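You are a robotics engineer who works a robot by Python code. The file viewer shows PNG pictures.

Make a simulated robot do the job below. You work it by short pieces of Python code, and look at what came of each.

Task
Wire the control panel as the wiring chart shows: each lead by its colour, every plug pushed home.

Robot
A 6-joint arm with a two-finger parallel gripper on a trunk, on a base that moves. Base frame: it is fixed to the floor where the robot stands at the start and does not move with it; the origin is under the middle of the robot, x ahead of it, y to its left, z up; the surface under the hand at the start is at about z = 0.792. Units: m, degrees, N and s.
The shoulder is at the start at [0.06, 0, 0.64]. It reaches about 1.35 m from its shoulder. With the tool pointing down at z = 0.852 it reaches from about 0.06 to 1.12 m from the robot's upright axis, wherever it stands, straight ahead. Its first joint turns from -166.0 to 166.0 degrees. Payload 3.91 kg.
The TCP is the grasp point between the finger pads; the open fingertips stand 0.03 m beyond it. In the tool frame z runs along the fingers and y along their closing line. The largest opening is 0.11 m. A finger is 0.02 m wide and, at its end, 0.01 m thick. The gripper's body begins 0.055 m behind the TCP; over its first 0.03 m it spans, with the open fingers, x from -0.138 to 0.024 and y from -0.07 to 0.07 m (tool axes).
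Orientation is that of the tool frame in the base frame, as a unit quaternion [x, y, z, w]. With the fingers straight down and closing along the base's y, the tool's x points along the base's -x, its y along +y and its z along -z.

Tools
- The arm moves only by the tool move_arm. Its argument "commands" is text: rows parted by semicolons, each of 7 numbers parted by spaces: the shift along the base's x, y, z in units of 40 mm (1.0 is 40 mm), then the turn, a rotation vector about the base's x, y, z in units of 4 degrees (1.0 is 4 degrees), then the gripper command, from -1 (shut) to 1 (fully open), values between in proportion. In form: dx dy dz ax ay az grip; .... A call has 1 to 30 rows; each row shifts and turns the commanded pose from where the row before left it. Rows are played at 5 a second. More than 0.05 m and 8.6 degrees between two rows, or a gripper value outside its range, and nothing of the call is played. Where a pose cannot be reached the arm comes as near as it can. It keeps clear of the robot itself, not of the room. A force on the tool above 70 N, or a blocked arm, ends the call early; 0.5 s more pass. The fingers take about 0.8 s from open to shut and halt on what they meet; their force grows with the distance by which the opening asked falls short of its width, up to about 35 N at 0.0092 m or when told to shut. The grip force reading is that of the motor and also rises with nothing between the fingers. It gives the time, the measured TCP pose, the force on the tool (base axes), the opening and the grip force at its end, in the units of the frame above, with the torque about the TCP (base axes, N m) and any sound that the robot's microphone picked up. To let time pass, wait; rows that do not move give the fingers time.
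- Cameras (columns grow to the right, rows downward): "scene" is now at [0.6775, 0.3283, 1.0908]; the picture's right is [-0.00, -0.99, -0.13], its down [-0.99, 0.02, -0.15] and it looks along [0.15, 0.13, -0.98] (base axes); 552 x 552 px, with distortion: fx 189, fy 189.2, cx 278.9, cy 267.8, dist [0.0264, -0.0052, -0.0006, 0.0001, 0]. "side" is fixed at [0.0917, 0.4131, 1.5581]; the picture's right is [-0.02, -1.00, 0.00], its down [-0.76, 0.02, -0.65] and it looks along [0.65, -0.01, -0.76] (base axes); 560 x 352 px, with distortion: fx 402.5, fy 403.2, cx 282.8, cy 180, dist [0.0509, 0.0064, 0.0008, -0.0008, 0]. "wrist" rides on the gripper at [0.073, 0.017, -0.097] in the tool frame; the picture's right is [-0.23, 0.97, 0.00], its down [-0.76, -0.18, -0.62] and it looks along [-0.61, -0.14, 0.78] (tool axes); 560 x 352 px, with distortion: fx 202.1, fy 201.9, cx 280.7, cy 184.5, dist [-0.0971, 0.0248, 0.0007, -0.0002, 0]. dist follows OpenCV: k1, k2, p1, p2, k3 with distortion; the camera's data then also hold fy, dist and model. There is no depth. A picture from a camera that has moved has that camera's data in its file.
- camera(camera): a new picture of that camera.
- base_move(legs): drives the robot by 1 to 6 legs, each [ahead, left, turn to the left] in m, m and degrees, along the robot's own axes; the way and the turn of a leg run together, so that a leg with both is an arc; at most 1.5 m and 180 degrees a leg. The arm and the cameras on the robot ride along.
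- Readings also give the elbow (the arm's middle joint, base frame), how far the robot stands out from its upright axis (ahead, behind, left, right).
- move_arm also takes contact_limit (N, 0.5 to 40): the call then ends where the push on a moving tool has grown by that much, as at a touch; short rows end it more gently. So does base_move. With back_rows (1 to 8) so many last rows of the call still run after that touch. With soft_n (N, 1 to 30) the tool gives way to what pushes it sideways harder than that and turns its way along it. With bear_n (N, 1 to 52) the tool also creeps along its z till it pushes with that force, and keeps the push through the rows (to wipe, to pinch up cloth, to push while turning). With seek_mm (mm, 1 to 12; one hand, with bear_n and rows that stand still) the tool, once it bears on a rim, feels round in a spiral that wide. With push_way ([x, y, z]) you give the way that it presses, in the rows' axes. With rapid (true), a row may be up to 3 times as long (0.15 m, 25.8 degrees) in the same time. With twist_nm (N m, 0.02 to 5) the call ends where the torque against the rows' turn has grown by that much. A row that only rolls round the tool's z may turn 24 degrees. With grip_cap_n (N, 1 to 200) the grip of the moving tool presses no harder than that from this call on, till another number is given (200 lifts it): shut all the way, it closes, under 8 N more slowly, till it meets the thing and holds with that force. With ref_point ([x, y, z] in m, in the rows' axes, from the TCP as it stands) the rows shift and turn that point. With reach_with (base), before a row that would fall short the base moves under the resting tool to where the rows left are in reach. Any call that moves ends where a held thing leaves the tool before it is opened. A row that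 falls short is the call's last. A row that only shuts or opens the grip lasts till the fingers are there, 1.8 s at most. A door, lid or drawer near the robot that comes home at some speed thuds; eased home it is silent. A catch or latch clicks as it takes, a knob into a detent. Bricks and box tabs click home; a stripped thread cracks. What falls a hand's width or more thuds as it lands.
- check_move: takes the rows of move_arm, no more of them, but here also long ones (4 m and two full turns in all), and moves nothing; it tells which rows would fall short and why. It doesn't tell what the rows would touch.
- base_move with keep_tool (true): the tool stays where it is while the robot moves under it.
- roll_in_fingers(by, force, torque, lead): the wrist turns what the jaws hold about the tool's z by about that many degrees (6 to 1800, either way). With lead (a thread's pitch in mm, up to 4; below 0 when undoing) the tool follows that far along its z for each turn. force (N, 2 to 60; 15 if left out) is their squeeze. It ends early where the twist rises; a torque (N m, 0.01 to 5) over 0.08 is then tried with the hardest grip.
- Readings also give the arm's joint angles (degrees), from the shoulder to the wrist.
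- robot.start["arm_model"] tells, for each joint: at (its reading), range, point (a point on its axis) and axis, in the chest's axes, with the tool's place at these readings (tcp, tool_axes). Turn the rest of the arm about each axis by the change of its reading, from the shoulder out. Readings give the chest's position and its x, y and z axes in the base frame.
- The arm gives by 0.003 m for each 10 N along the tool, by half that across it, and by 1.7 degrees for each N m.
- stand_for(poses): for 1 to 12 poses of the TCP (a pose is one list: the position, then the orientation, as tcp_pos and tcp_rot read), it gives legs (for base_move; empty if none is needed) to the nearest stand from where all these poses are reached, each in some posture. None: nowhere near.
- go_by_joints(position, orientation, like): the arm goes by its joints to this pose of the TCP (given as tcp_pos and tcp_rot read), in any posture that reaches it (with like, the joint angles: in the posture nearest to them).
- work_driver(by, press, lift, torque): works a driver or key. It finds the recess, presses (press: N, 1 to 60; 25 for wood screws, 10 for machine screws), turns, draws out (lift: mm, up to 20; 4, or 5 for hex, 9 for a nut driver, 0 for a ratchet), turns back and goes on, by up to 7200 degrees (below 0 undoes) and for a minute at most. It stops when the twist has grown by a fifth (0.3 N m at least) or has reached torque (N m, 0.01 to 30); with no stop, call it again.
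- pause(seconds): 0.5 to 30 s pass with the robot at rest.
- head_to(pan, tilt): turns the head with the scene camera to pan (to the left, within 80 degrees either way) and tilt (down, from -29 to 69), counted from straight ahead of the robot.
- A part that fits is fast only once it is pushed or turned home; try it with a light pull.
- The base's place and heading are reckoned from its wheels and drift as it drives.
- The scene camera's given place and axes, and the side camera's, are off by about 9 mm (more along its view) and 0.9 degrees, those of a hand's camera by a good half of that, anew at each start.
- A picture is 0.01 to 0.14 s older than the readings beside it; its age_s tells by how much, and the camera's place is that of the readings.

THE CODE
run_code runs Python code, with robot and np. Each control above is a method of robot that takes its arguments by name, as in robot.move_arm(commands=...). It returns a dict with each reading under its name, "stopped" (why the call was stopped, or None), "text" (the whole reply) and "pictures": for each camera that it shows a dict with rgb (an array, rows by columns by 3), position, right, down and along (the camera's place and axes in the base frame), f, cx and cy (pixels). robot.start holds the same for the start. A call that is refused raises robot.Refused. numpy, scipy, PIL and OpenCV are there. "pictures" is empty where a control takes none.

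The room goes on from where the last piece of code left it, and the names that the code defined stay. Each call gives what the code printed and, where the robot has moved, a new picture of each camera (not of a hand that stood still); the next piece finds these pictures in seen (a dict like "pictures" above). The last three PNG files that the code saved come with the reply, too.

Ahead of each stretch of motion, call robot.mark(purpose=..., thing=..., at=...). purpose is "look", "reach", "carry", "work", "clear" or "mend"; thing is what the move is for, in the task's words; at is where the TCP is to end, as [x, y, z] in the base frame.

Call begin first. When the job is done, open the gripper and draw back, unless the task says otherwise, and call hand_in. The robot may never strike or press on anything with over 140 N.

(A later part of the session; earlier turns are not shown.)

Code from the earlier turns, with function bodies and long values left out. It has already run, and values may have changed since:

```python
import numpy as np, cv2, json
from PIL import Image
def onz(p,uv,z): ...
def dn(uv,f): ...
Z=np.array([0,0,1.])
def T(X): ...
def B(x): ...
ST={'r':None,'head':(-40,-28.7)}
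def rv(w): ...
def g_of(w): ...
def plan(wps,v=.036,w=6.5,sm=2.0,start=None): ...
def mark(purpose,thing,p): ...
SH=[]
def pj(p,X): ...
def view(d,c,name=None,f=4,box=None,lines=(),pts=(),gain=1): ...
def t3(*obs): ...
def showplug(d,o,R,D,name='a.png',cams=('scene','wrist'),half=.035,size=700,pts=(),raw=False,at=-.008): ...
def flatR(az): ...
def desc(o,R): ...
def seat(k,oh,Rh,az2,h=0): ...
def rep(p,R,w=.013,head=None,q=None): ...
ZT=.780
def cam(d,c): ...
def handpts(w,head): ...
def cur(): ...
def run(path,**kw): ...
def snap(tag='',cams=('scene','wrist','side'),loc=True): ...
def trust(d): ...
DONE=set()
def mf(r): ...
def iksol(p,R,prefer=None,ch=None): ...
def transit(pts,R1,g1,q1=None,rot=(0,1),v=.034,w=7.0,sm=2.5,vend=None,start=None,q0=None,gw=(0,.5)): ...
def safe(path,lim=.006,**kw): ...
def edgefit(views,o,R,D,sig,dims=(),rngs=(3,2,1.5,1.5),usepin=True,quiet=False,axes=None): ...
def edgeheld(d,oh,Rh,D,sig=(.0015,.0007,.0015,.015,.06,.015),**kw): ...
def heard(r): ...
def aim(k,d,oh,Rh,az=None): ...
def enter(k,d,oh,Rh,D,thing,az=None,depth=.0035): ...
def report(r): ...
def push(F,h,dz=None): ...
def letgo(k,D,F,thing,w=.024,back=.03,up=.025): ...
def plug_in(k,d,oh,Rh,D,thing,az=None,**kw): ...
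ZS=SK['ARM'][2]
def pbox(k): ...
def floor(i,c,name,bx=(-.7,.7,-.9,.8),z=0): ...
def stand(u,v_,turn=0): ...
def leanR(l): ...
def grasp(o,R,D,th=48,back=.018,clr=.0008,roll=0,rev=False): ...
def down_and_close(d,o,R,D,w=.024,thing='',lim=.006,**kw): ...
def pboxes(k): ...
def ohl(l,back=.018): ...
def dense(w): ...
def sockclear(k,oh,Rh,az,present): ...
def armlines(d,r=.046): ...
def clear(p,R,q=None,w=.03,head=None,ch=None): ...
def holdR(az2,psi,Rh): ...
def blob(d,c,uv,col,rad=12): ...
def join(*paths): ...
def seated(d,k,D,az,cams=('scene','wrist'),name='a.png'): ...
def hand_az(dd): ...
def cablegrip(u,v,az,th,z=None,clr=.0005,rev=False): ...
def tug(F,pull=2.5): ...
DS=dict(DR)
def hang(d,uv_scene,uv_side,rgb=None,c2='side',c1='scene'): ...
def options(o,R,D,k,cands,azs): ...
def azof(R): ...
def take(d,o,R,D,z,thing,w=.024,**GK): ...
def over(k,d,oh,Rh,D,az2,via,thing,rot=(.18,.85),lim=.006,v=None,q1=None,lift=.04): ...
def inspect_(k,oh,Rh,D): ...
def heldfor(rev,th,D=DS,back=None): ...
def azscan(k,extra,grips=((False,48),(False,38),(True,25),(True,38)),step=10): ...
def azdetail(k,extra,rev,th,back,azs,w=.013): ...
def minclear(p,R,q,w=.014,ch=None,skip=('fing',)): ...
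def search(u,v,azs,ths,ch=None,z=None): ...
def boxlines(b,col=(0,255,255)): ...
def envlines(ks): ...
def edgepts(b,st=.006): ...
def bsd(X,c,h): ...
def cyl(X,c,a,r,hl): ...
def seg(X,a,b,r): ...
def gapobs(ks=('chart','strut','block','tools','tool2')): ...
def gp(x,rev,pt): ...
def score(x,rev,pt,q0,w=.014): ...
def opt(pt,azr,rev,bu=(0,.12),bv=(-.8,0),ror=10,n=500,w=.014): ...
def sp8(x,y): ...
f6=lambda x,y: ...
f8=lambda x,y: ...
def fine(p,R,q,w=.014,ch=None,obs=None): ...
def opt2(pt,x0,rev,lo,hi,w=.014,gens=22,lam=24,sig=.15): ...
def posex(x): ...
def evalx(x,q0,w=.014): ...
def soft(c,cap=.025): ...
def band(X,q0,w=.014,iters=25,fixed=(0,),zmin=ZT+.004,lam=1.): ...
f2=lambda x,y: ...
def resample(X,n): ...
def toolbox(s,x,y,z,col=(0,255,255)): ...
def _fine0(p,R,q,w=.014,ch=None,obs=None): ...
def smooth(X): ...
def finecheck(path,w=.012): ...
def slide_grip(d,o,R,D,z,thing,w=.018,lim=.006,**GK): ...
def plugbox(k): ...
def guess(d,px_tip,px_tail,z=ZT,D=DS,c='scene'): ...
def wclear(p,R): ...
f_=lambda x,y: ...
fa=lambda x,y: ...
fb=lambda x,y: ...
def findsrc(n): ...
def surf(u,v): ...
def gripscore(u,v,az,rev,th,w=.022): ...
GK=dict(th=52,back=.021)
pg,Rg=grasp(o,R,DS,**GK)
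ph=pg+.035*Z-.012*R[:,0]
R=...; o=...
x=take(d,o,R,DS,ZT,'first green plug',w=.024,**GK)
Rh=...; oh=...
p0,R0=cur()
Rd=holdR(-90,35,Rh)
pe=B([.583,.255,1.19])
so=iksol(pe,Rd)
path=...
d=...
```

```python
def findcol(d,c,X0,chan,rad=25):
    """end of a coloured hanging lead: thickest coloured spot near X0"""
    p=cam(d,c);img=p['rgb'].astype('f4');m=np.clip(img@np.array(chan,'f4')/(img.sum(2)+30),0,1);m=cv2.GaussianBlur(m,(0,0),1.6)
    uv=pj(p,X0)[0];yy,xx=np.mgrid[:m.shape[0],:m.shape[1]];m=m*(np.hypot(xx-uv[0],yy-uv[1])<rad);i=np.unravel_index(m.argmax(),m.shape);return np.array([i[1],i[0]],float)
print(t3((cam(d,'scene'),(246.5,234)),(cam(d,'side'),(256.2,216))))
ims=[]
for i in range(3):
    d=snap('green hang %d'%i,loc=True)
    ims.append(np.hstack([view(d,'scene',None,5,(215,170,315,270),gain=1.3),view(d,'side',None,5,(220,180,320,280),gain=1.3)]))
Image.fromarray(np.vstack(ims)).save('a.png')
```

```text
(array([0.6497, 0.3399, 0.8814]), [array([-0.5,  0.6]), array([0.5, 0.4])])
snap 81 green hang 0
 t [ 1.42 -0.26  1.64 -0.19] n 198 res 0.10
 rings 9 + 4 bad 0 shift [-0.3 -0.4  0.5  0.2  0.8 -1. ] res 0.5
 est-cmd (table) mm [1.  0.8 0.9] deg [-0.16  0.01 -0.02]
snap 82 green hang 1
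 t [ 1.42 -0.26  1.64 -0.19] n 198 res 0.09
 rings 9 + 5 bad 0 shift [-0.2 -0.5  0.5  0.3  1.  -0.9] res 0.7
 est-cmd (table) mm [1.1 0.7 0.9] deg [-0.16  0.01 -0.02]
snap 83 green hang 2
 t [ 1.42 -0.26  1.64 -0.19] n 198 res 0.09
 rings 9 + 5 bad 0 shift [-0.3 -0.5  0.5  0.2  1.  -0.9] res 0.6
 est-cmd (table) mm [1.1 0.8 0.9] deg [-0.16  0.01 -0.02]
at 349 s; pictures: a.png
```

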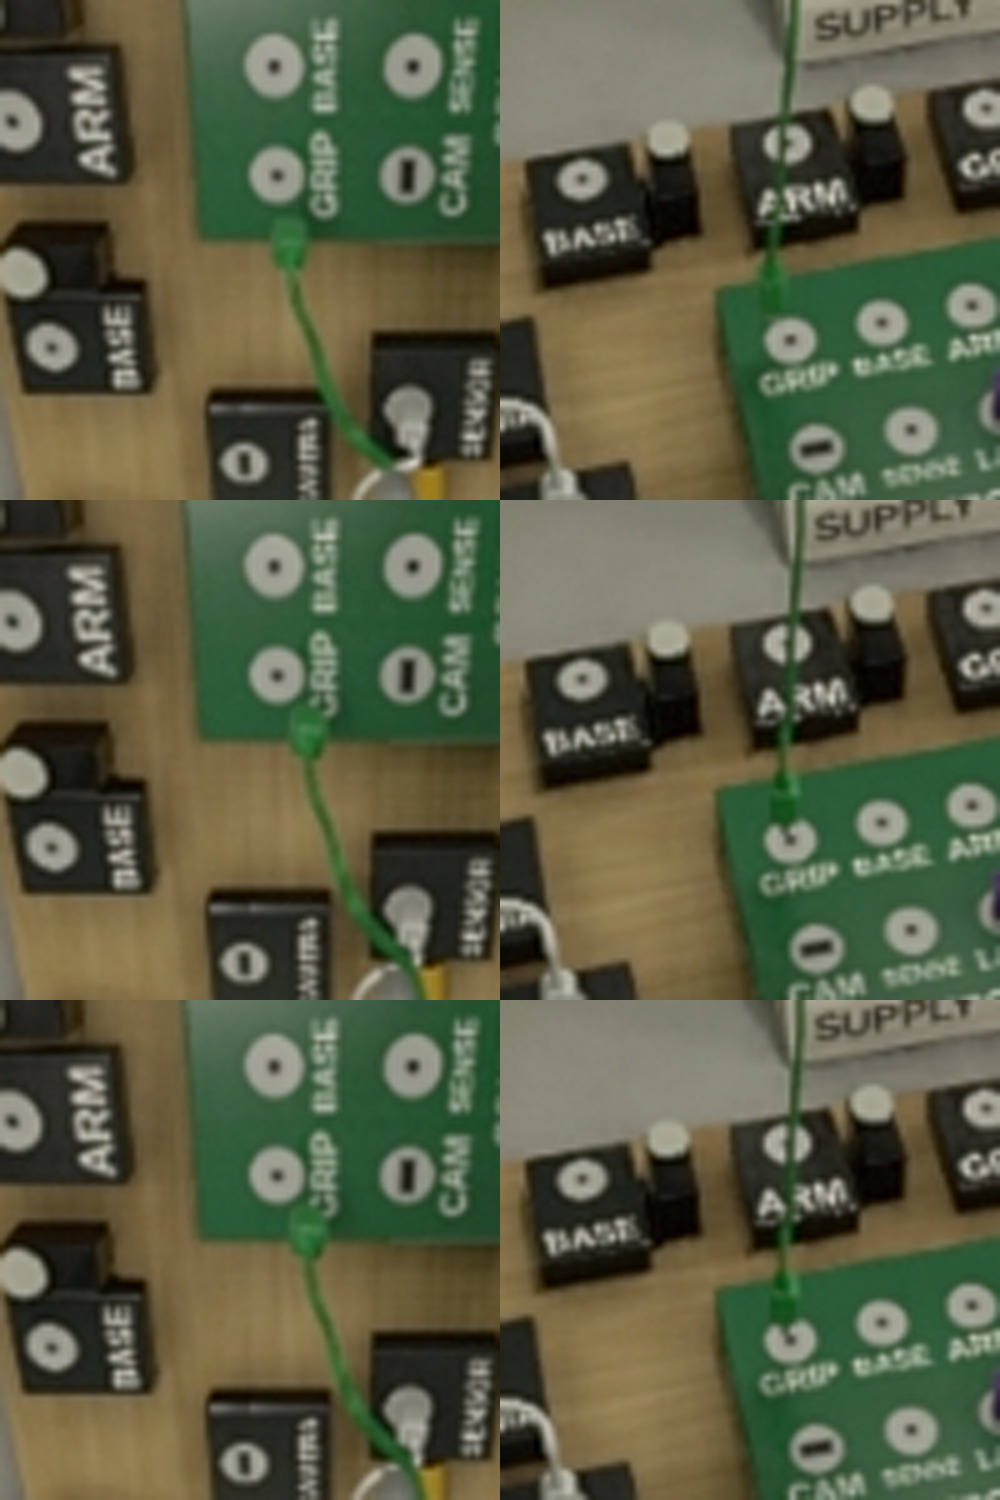

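```python
X,e=t3((cam(d,'scene'),np.array([215,170])+dn((307,232),5)),(cam(d,'side'),np.array([220,180])+dn((283,301),5)));print(X,e)
o2,R2=edgeheld(d,oh,Rh,DS)
```

```text
[0.5956 0.3103 0.8668] [array([ 0. , -0.1]), array([-0.1, -0. ])]
 edge fit: moved mm [-0.1 -0.2  1.5] deg [ 0.5 -4.8 -0.2] +- [0.  0.1 0.3] [0.6 1.  0.2] {'scene': 182, 'wrist': 14} res 0.14 {}
 in hand [-7.7 -0.2 43.5] lean 47.0 side -0.2 roll -0.5 tip [-17.2  -0.2  53.8]
at 349 s; pictures: none, as the robot has not moved
```

```python
trust(d);p0,R0=cur();oh=np.array([-.0065,-.0002,.0445]);Rh=leanR(51.5)
sh=B([.578-X[0],.301-X[1],0]);dz=X[2]-.027-ZS;A2=-88
ps,Rs=seat('GRIP',oh,Rh,A2);pe=ps+.028*Z;print(T(pe),T(sh),dz)
p2=p0+sh-(dz+.004)*Z
wps=[(p0+sh-(dz-.014)*Z,R0,-1,.008),(p2,R0,-1,.008),(p2+B([.052,-.034,-.025]),holdR(-90,30,Rh),-1,.018),(B([.675,.165,1.05]),holdR(-90,20,Rh),-1,.024),(B([.703,.152,.97]),holdR(-89,8,Rh),-1,.026),(pe+.02*Z,Rs,-1,.024),(pe,Rs,-1,.012)]
path=plan(wps,sm=2)
if safe(path,.01):
    mark('carry','first green plug',pe);r=run(path+[path[-1]]);d,o2,R2=inspect_('GRIP',oh,Rh,DS)
```

```text
[0.7121 0.1676 0.8806] [-0.0176 -0.0093  0.    ] 0.02610650230639522
24 rows; ikerr 0.0000 q end [-16.   9. 104.  41.  70.  77.] max dq [2. 1. 2. 4. 2. 4.] | J5 [ 70. 101.]
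  clear: {'fing': '24 sv1@23', 'body': '42 chart@23', 'head': '25 PLAMP@23'}
t 354.0 tcpT [0.7113 0.1664 0.8803] F(T) [ 0.5  0.4 -0.3] tq [0.0, 0.01, 0.0] w 0.011 gf 34.7 stop: None
snap 84 above GRIP
 t [ 0.84 -0.19  2.48 -0.12] n 198 res 0.10
 rings 4 + 5 bad 0 shift [ 0.1  0.1 -0.7 -0.   0.  -0.5] res 0.8
 est-cmd (table) mm [-0.1 -0.8 -0.4] deg [ 0.09 -0.06  0.02]
 edge fit: moved mm [ 0.  -0.1  0.7] deg [ 0.2 -1.9 -0.4] +- [0.1 0.1 0.2] [0.7 0.7 0.2] {'scene': 180, 'wrist': 15} res 0.12 {}
 in hand [-7.1 -0.3 44.1] lean 49.6 side -0.4 roll -0.2 tip [-16.1  -0.4  54.7]
tip-socket [-0.1952 -1.8654 13.6128] prior tip [-15.2  -0.2  55.5]
at 354 s; pictures: scene, wrist, side, a.png
```

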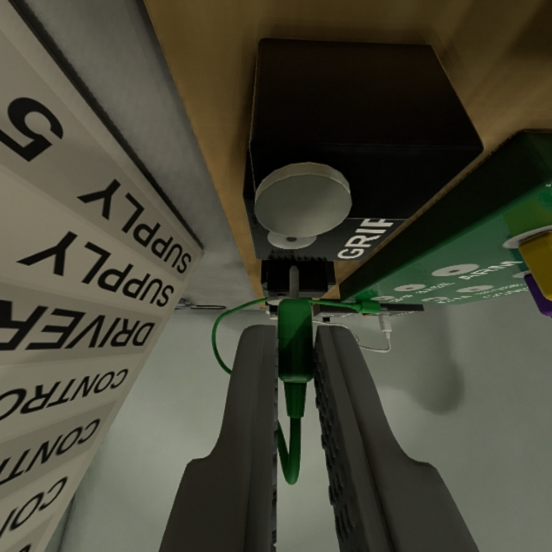

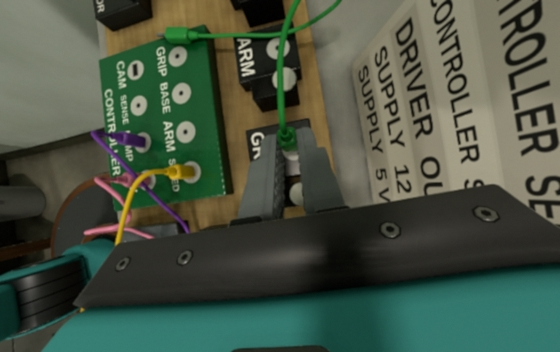

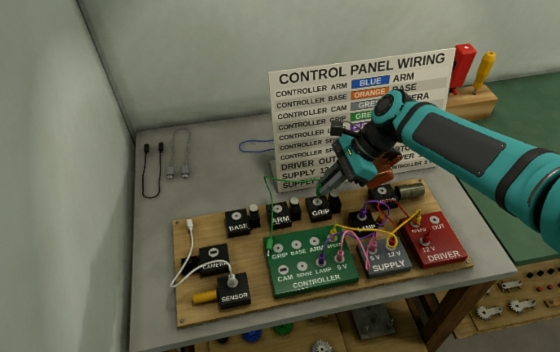

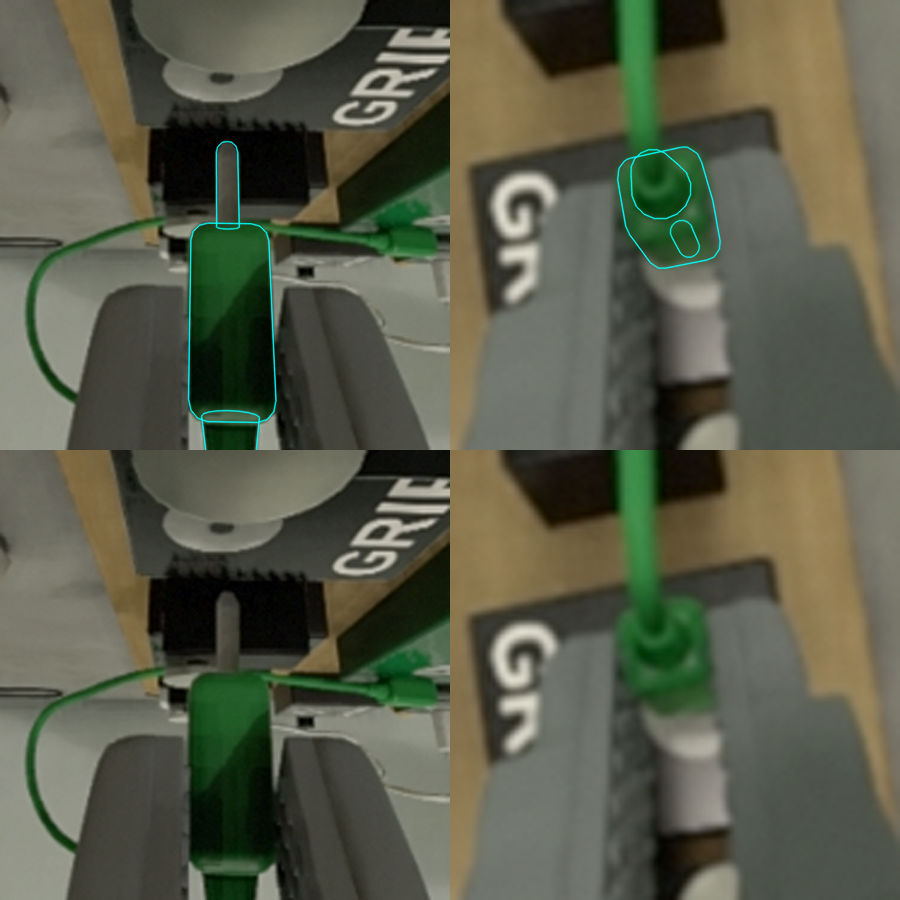

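```python
Rh=leanR(50.7);oh=np.array([-.0158,-.0003,.055])-Rh[:,0]*DS['Lp'];rep(*seat('GRIP',oh,Rh,A2),.02)
r=plug_in('GRIP', d, oh, Rh, DS, 'green plug in GRIP',az=A2,w=.021,back=.03,up=.025)
print(DONE);d=SH[-1]
if r:seated(d,'GRIP',DS,A2);view(d,'side','b.png',f=8,box=(230,160,370,280),gain=1.3)
```

```text
q [-16.  10. 107.  43.  68.  74.] err 0.0000 {'fing': '7 sv1', 'body': '25 PLAMP', 'wrist': '54 strut', 'head': '20 PLAMP'}
shift [  0.2   0.8 -27.9]
t 355.7 tcpT [0.7129 0.1665 0.8626] F(T) [-0.3 -1.4  1.8] tq [0.0, 0.03, 0.01] w 0.011 gf 35.2 stop: None
    mean force: [-0.04, -1.19, 1.34]
   F [-0.3 -1.2  1.3] front h 10.2 []
t 357.8 tcpT [0.712  0.1672 0.8527] F(T) [-1.1 -0.4 11.2] tq [0.26, 0.09, 0.07] w 0.011 gf 34.7 stop: None
    mean force: [-0.71, 0.93, 12.09]
    heard: snap
   F [-0.5  1.1 12.1] front h 0.5 ['heard: snap']
t 358.9 tcpT [0.712  0.1676 0.8529] F(T) [-1.5  0.3  2.4] tq [0.02, 0.01, 0.03] w 0.011 gf 34.5 stop: None
    mean force: [-0.96, -0.79, 1.59]
   pull [-1.1 -0.6  1.6] rose 0.2 []
t 359.8 tcpT [0.7125 0.169  0.8528] F(T) [-0.5 -1.5 -0.9] tq [-0.12, -0.03, 0.0] w 0.011 gf 34.5 stop: None
    mean force: [0.12, -1.07, -1.58]
   pull [-0.1 -1.1 -1.6] rose -0.1 []
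t 360.5 tcpT [0.7124 0.1688 0.8529] F(T) [-0.4  0.1 -0.1] tq [0.02, -0.01, 0.01] w 0.0209 gf 0.1 stop: None
t 362.0 tcpT [0.7122 0.1492 0.9009] F(T) [-0.1 -0.3 -0.7] tq [-0.01, -0.04, 0.0] w 0.0209 gf 0.1 stop: None
snap 85 left GRIP
 t [ 0.85 -0.2   2.48 -0.29] n 193 res 0.25
 rings 3 + 5 bad 0 shift [ 0.5 -0.6 -0.2 -0.3 -0.3  0.3] res 0.5
 est-cmd (table) mm [ 0.5 -0.5  0.1] deg [0.09 0.06 0.08]
{'GRIP', 'cLAMP', 'd12V', 'c5V', 'cSPEED', 'SENSOR', 's12V', 'dSPEED', 's5V', 'LAMP'}
 edge fit: moved mm [-0.4  0.6 -0.1] deg [ 9.4 -0.7 -0.1] +- [0.2 0.1 0.3] [1.7 0.9 0.4] {'scene': 89, 'wrist': 29} res 0.16 {}
GRIP front face over the socket, mm [0.6 0.2 0.4]
at 362 s; pictures: scene, wrist, side, a.png, b.png
```

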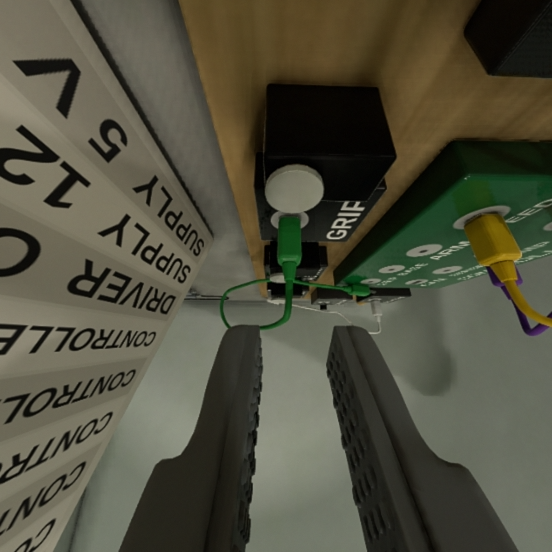

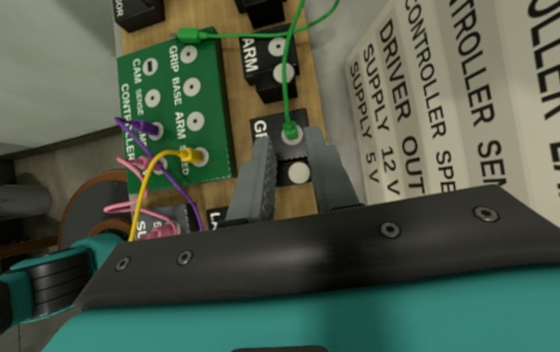

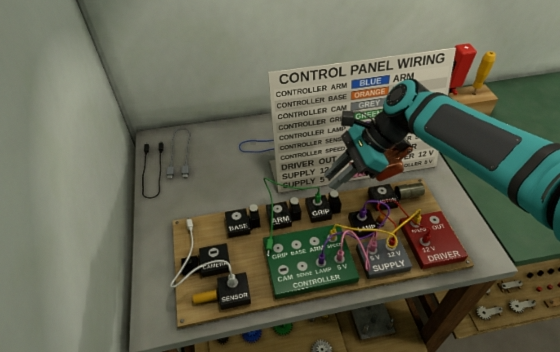

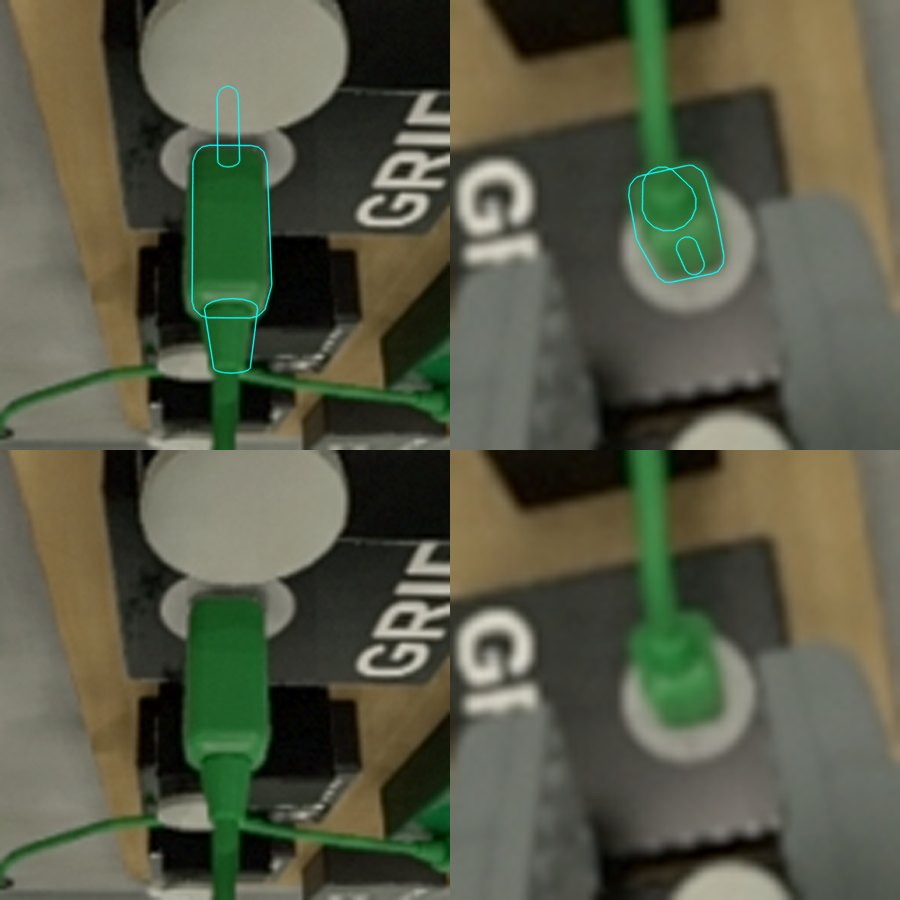

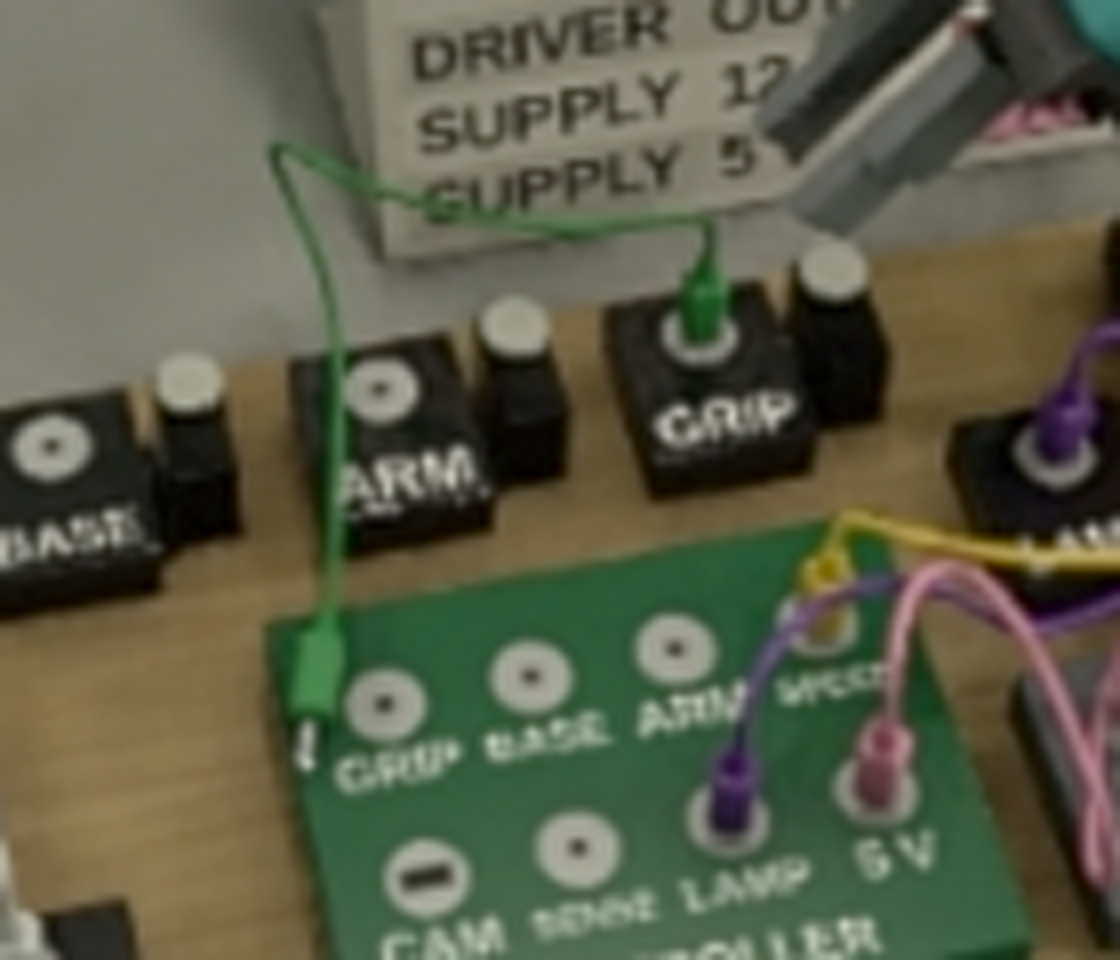

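```python
d=snap('green 2')
sd=cam(d,'side');f_=lambda x,y:np.array([230,160])+dn((x,y),8)
o,R=guess(d,f_(305,765),f_(328,622),z=ZS,c='side');desc(o,R)
o,R,_=edgefit([(d,'scene'),(d,'wrist'),(d,'side')],o,R,DS,[.003,.003,.0005,.03,.03,.1],rngs=(3,2,1.5));desc(o,R);showplug(d,o,R,DS,cams=('scene','wrist','side'),size=400,raw=True)
Image.fromarray(np.hstack([view(d,'scene',None,4,(180,200,420,350),gain=1.3),view(d,'wrist',None,4,(150,0,360,150),gain=1.3)])).save('b.png')
azscan('cGRIP',[],grips=((True,12),(True,16),(True,20),(True,25),(False,48)))
```

```text
snap 86 green 2
 t [ 0.84 -0.2   2.48 -0.28] n 190 res 0.25
 rings 3 + 5 bad 0 shift [ 0.5 -0.6 -0.2 -0.3 -0.2  0.4] res 0.5
 est-cmd (table) mm [ 0.5 -0.5  0.1] deg [0.09 0.07 0.08]
 plug front [0.6053 0.3248 0.8194] az 161.2 pitch 0.0 roll 0.0
 edge fit: moved mm [0.5 0.2 0.5] deg [0.1 0.6 1.2] +- [0.4 0.4 0.3] [1.7 1.  1.1] {'scene': 42, 'wrist': 51, 'side': 21} res 0.18 {}
 plug front [0.6047 0.3248 0.8199] az 162.4 pitch -0.6 roll 0.1
  cGRIP +  rev 12 
  cGRIP +  rev 16 
  cGRIP +  rev 20 -180:6 -170:7
  cGRIP +  rev 25 -180:19 -170:12 160:11 170:17
  cGRIP +  nor 48 -180:10 -170:10 -160:9 -150:9 -140:4 50:9 60:9 70:9 80:9 90:9 150:9 160:9 170:10
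at 362 s; pictures: a.png, b.png
```

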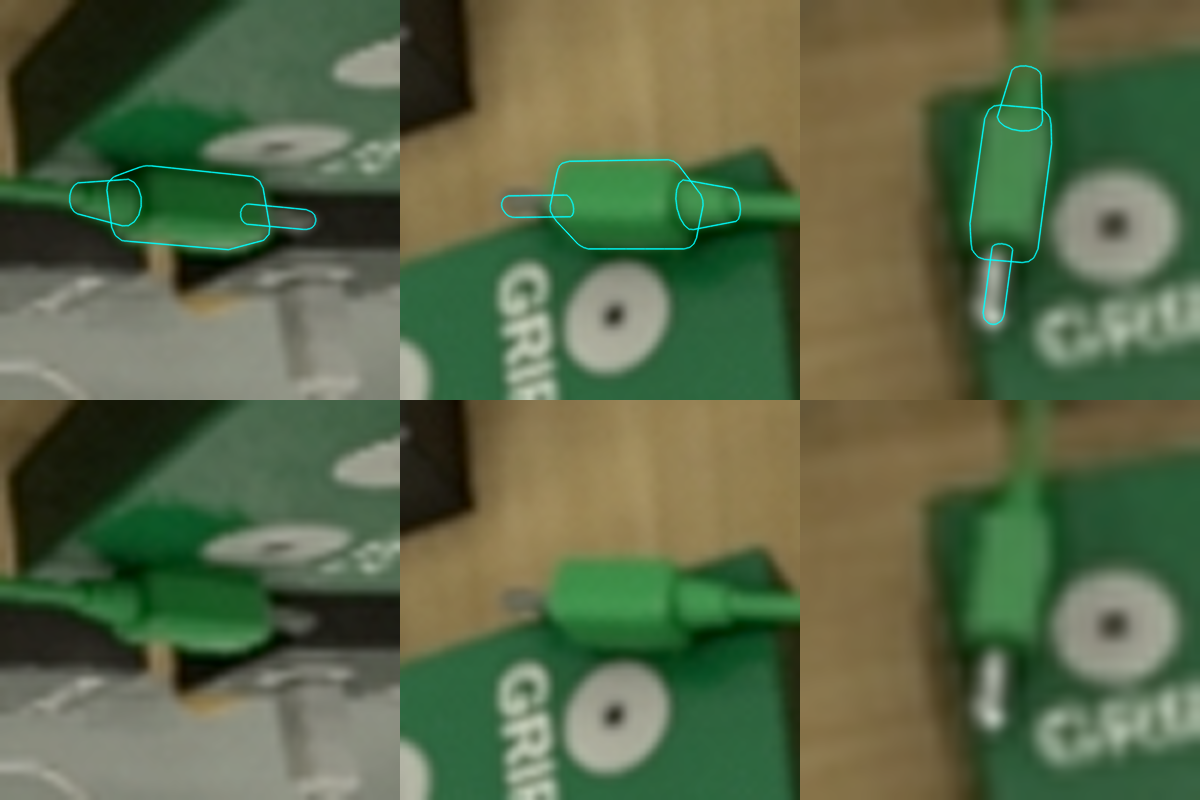

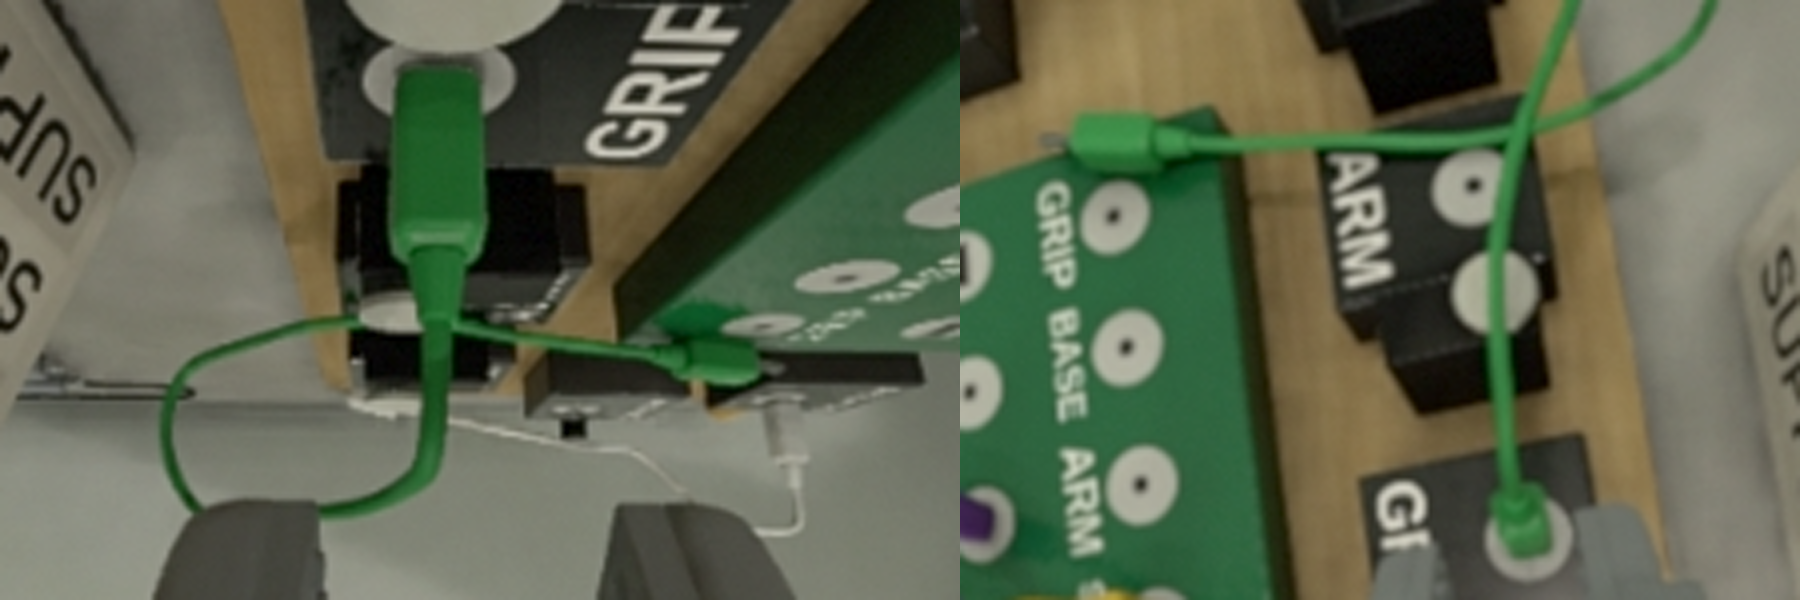

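```python
def raymatch(d,px,cols,chan,zr=(.78,.93),c0='side'):
    p=cam(d,c0);zs=np.linspace(*zr,151);Xs=np.array([np.ravel(onz(p,px,z)) for z in zs]);tot=np.zeros(len(zs));n=np.zeros(len(zs))
    for c in cols:
        q=cam(d,c);img=q['rgb'].astype('f4');m=cv2.GaussianBlur(np.clip(img@np.array(chan,'f4')/(img.sum(2)+20),0,1),(0,0),1.);uv=pj(q,Xs);ok=(uv>0).all(1)&(uv<[m.shape[1]-1,m.shape[0]-1]).all(1)
        val=np.zeros(len(zs));val[ok]=m[np.round(uv[ok,1]).astype(int),np.round(uv[ok,0]).astype(int)];tot+=val
    pk=[i for i in range(1,len(zs)-1) if tot[i]>=tot[i-1] and tot[i]>tot[i+1] and tot[i]>.4*tot.max()]
    return [(np.round(T(Xs[i]),3).tolist(),round(float(tot[i]),2)) for i in sorted(pk,key=lambda i:-tot[i])[:3]]
for px in ((690,222),(570,230),(480,215),(400,200),(330,178),(280,150),(305,230),(325,280),(338,400),(335,520)):print(px,raymatch(d,f_(*px),('scene','wrist'),(-.5,1,-.5)))
best=[]
for r0 in (-30,-15,0,15,30,45):
    o_,R_,_=edgefit([(d,'scene'),(d,'wrist'),(d,'side')],o,rv(R[:,0]*np.radians(r0))@R,DS,[.003,.003,.002,.2,.08,.1],rngs=(2,1.5,1.5));desc(o_,R_)
```

```text
(690, 222) [([0.713, 0.196, 0.864], 0.58), ([0.674, 0.21, 0.914], 0.29), ([0.679, 0.208, 0.908], 0.29)]
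(570, 230) [([0.716, 0.23, 0.866], 0.49), ([0.69, 0.237, 0.899], 0.24), ([0.735, 0.224, 0.841], 0.22)]
(480, 215) [([0.725, 0.253, 0.868], 0.63)]
(400, 200) [([0.735, 0.274, 0.867], 0.27), ([0.748, 0.271, 0.852], 0.24), ([0.761, 0.269, 0.836], 0.22)]
(330, 178) [([0.769, 0.288, 0.841], 0.29)]
(280, 150) [([0.77, 0.302, 0.856], 0.25), ([0.772, 0.302, 0.854], 0.23), ([0.766, 0.303, 0.86], 0.2)]
(305, 230) [([0.763, 0.297, 0.827], 0.39), ([0.731, 0.302, 0.866], 0.24)]
(325, 280) [([0.747, 0.294, 0.822], 0.39), ([0.715, 0.299, 0.862], 0.31), ([0.734, 0.296, 0.838], 0.27)]
(338, 400) [([0.704, 0.299, 0.821], 0.58), ([0.706, 0.298, 0.819], 0.53), ([0.701, 0.299, 0.826], 0.41)]
(335, 520) [([0.665, 0.307, 0.82], 0.47)]
 edge fit: moved mm [-0.3  0.1  0.3] deg [21.9 -0.3  0.2] +- [0.4 0.3 0.5] [5.1 1.5 1. ] {'scene': 41, 'wrist': 51, 'side': 20} res 0.18 {}
 plug front [0.6049 0.3245 0.8201] az 162.7 pitch -0.4 roll -8.0
 edge fit: moved mm [-0.2  0.1  0.3] deg [10.2 -0.7  0.2] +- [0.4 0.3 0.4] [5.5 1.4 1.1] {'scene': 42, 'wrist': 50, 'side': 20} res 0.17 {}
 plug front [0.6048 0.3245 0.8202] az 162.7 pitch -0.0 roll -4.8
 edge fit: moved mm [-0.3  0.2  0.4] deg [ 1.9 -0.4  0.2] +- [0.4 0.4 0.4] [5.2 1.2 1.3] {'scene': 42, 'wrist': 51, 'side': 23} res 0.17 {}
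 plug front [0.6049 0.3245 0.8203] az 162.6 pitch -0.2 roll 2.0
 edge fit: moved mm [0.1 0.1 0.1] deg [-1.3  1.  -1.3] +- [0.4 0.4 0.3] [4.6 1.  1.3] {'scene': 40, 'wrist': 49, 'side': 21} res 0.19 {}
 plug front [0.6047 0.3248 0.82  ] az 161.3 pitch -2.0 roll 13.7
 edge fit: moved mm [-0.1  0.2  0.2] deg [-7.9  0.  -0.9] +- [0.4 0.4 0.2] [4.6 0.9 1.4] {'scene': 42, 'wrist': 50, 'side': 21} res 0.18 {}
 plug front [0.6048 0.3248 0.8202] az 161.6 pitch -1.0 roll 22.1
 edge fit: moved mm [-0.3  0.5  0.3] deg [-17.7  -0.6   0.2] +- [0.5 0.5 0.2] [4.  0.8 1.5] {'scene': 43, 'wrist': 52, 'side': 23} res 0.18 {}
 plug front [0.605  0.3245 0.8205] az 162.2 pitch 0.0 roll 27.3
at 362 s; pictures: none, as the robot has not moved
```

```python
o=B([.6048,.3246,.820]);R=flatR(162.4)
CAB=np.array([[.713,.196,.864],[.716,.23,.866],[.725,.253,.868],[.735,.274,.867],[.755,.29,.864],[.77,.302,.852],[.763,.297,.827]])
for th in (10,18,22,24,26):
    pg,Rg=grasp(o,R,DS,th=th,back=.022,rev=True);so=iksol(pg,Rg);print(th,end='');rep(pg,Rg,.022,q=so[0])
    H_=T(pg+handpts(.02,ST['head'])['head'][0]@Rg.T);print('    head low',np.round(H_[H_[:,2].argmin()],3),'u',np.round([H_[:,0].min(),H_[:,0].max()],3),'v',np.round([H_[:,1].min(),H_[:,1].max()],3))
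for th in (22,24,26):azdetail('cGRIP',[],True,th,.022,[165,172,180])
```

```text
10 q [-40.  10. 102.   7.  75.  43.] err 0.0000 {'fing': '1 ctrl', 'head': '35 sv2'}
    head low [0.692 0.284 0.868] u [0.665 0.748] v [0.244 0.339]
18 q [-38.  13. 100.  12.  81.  41.] err 0.0000 {'fing': '1 ctrl', 'body': '55 sv3', 'head': '23 sv2'}
    head low [0.698 0.282 0.857] u [0.675 0.76 ] v [0.241 0.336]
22 q [-37.  14.  99.  15.  84.  39.] err 0.0000 {'fing': '1 ctrl', 'body': '52 sv3', 'head': '17 sv2', 'neck': '57 chart'}
    head low [0.7   0.281 0.852] u [0.68  0.765] v [0.239 0.335]
24 q [-36.  14.  98.  16.  86.  39.] err 0.0000 {'fing': '1 ctrl', 'body': '50 sv3', 'head': '14 sv2', 'neck': '52 chart'}
    head low [0.702 0.281 0.849] u [0.682 0.767] v [0.238 0.334]
26 q [-36.  15.  98.  17.  87.  38.] err 0.0000 {'fing': '1 ctrl', 'body': '48 sv3', 'head': '10 sv2', 'neck': '47 chart'}
    head low [0.703 0.281 0.846] u [0.684 0.77 ] v [0.238 0.333]
   cGRIP rev 22 165 {'body': '17 PSENSOR', 'wcam': '6 table'}
   cGRIP rev 22 172 {'wcam': '9 table'}
   cGRIP rev 22 180 {'wcam': '11 table'}
   cGRIP rev 24 165 {'body': '17 PSENSOR', 'wcam': '12 table'}
   cGRIP rev 24 172 {'wcam': '15 table'}
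   cGRIP rev 24 180 {'wcam': '17 table'}
   cGRIP rev 26 165 {'body': '17 PSENSOR', 'wcam': '18 table'}
   cGRIP rev 26 172 {}
   cGRIP rev 26 180 {}
at 362 s; pictures: none, as the robot has not moved
```

```python
GK=dict(th=23,back=.022,rev=True)
pg,Rg=grasp(o,R,DS,**GK);ph=pg+.032*Z
trust(d);p0,R0=cur()
path=transit([B([.685,.17,.945]),B([.64,.27,.945]),ph+.02*Z,ph],Rg,g_of(.022),rot=(.1,.8),v=[.024,.03,.026,.014],w=8)
if safe(path,.012):
    mark('reach','second green plug',ph);r=run(path+[path[-1]]);d=snap('above green 2')
    o,R,_=edgefit([(d,'scene'),(d,'wrist')],o,R,DS,[.003,.003,.001,.25,.05,.1],rngs=(5,4,3,2,1.5));desc(o,R);showplug(d,o,R,DS,size=450,raw=True)
```

```text
16 rows; ikerr 0.0000 q end [-37.  13.  96.  15.  88.  40.] max dq [3. 1. 1. 3. 3. 5.] | J5 [73. 90.]
  clear: {'fing': '29 PGRIP@0', 'body': '49 chart@0', 'head': '47 sv2@15'}
t 365.6 tcpT [0.6285 0.317  0.8776] F(T) [ 1.3 -0.2  0.5] tq [-0.02, 0.01, 0.01] w 0.0209 gf 0.1 stop: None
snap 87 above green 2
 t [ 0.4   1.42  1.81 -0.27] n 198 res 0.38
 rings 5 + 4 bad 0 shift [ 0.  -0.1 -0.7  0.  -0.   0. ] res 0.4
 est-cmd (table) mm [-0.  -0.1 -0.7] deg [ 0.2   0.14 -0.38]
 edge fit: moved mm [ 0.5 -0.8 -0.1] deg [-4.7  0.2 -0.8] +- [0.3 0.1 0.2] [2.2 0.8 0.3] {'scene': 93, 'wrist': 83} res 0.24 {}
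 plug front [0.6046 0.3255 0.8199] az 161.6 pitch -0.2 roll -4.7
at 366 s; pictures: scene, wrist, side, a.png
```

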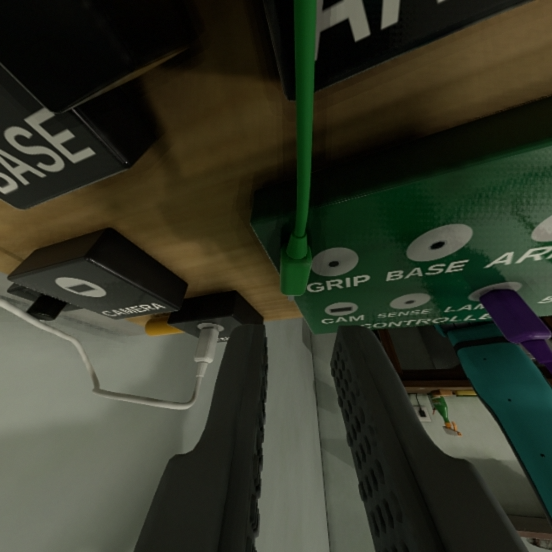

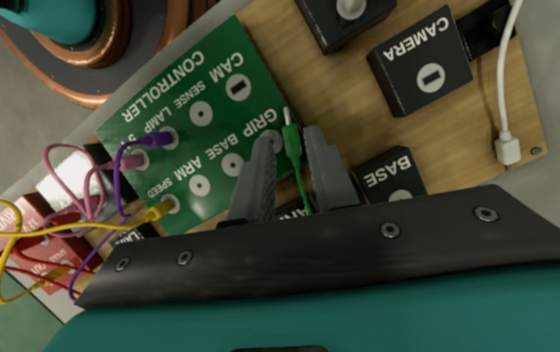

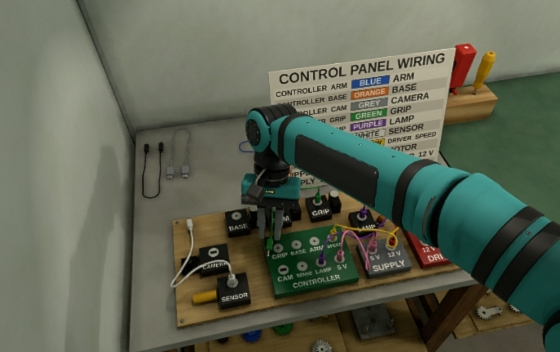

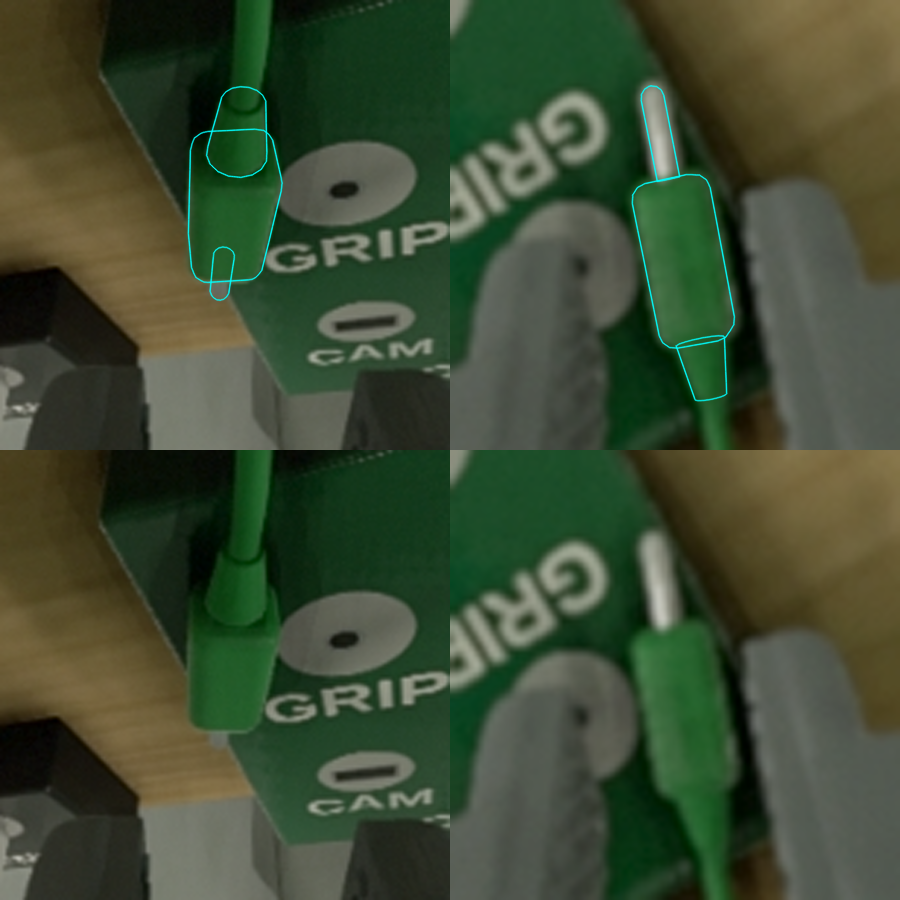

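```python
GK=dict(th=23,back=.023,rev=True)
x=take(d,o,R,DS,ZS+.0003,'second green plug',w=.021,**GK)
if x: d,oh,Rh=x
```

```text
5 rows; ikerr 0.0000 q end [-37.  14.  98.  16.  85.  40.] max dq [0. 0. 1. 0. 1. 0.] | J5 [85. 87.]
  clear: {'fing': '1 ctrl@4', 'head': '15 sv2@4'}
t 367.5 tcpT [0.6285 0.3188 0.8471] F(T) [-0.7  0.6  1.2] tq [-0.01, -0.01, -0.02] w 0.0108 gf 34.9 stop: None
    mean force: [0.18, 0.04, -0.17]
snap 88 second green plug closed
 t [0.14 1.44 1.74 0.02] n 197 res 0.36
 rings 3 + 5 bad 0 shift [ 0.1 -0.3 -0.5 -1.   0.2  1.4] res 1.2
 est-cmd (table) mm [-0.7  0.3  0.4] deg [-0.05 -0.26  0.48]
 held [12.3  0.  34.5] lean 157.3
 edge fit: moved mm [ 1.5 -0.1  0.7] deg [-0.  -0.4 -0.2] +- [0.1 0.1 0. ] [0.5 0.4 0.3] {'scene': 38, 'wrist': 56} res 0.10 {}
 in hand [14.   0.1 34.5] lean 157.7 side 0.2 roll -0.0 tip [27.   0.1 39.8]
at 368 s; pictures: scene, wrist, side, a.png
```

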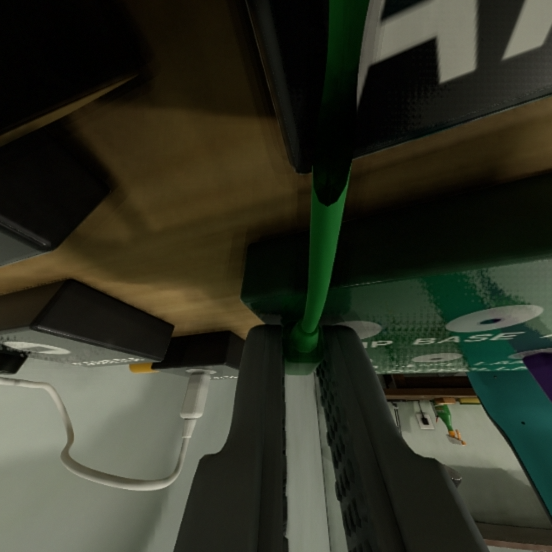

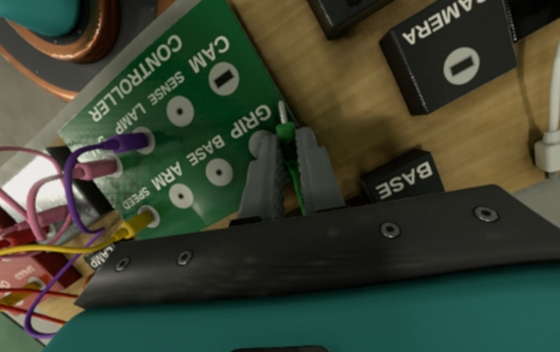

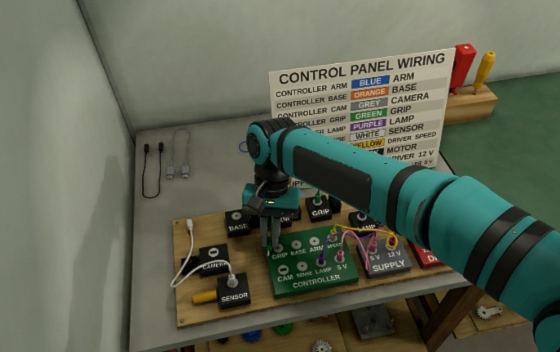

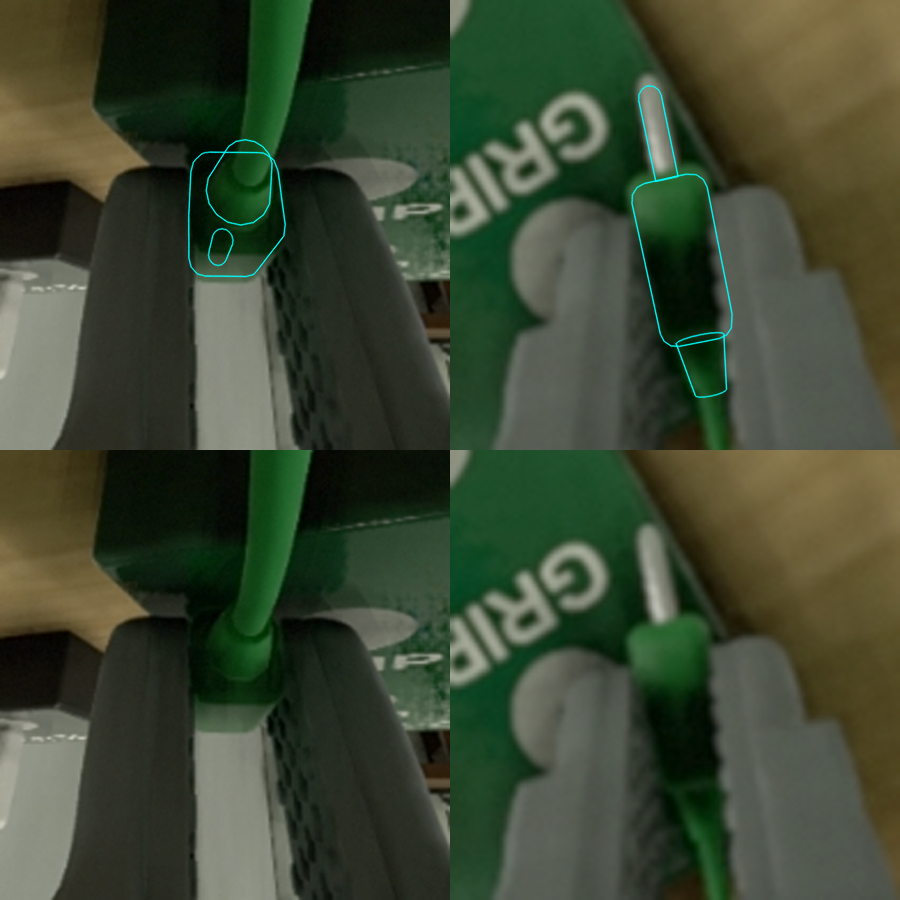

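```python
oh=np.array([.014,.0001,.0345]);Rh=leanR(157.5);A2=176
x=over('cGRIP',d,oh,Rh,DS,A2,[(.60,.31,.905)],'second green plug',rot=(.12,.85),lim=.01)
if x:d,o2,R2=x
```

```text
to [0.5824 0.3064 0.8679]
24 rows; ikerr 0.0000 q end [-56.  -4. 131. -95.  44. 120.] max dq [2. 2. 4. 8. 5. 6.] | J5 [44. 85.]
  clear: {'fing': '2 ctrl@0', 'body': '36 PSENSOR@23', 'wcam': '39 board@23', 'head': '17 sv2@0'}
t 372.6 tcpT [0.5828 0.3057 0.8689] F(T) [-1.  -0.1 -0.3] tq [-0.01, 0.03, 0.0] w 0.0108 gf 35.3 stop: None
snap 89 above cGRIP
 t [0.15 1.57 0.99 0.  ] n 198 res 0.36
 rings 3 + 5 bad 0 shift [ 0.1  0.3  0.3  0.4  0.7 -0.2] res 0.8
 est-cmd (table) mm [-0.1 -0.1  0.5] deg [ 0.18  0.42 -0.15]
 edge fit: moved mm [-0.9 -0.   0.1] deg [-0.3  0.2 -0.1] +- [0.1 0.1 0.1] [0.7 0.4 0.4] {'scene': 35, 'wrist': 53} res 0.16 {}
 in hand [13.2  0.1 34.1] lean 157.3 side 0.1 roll -0.3 tip [26.1  0.1 39.5]
tip-socket [-0.4116 -0.0065 15.244 ] prior tip [26.9  0.1 39.9]
at 373 s; pictures: scene, wrist, side, a.png
```

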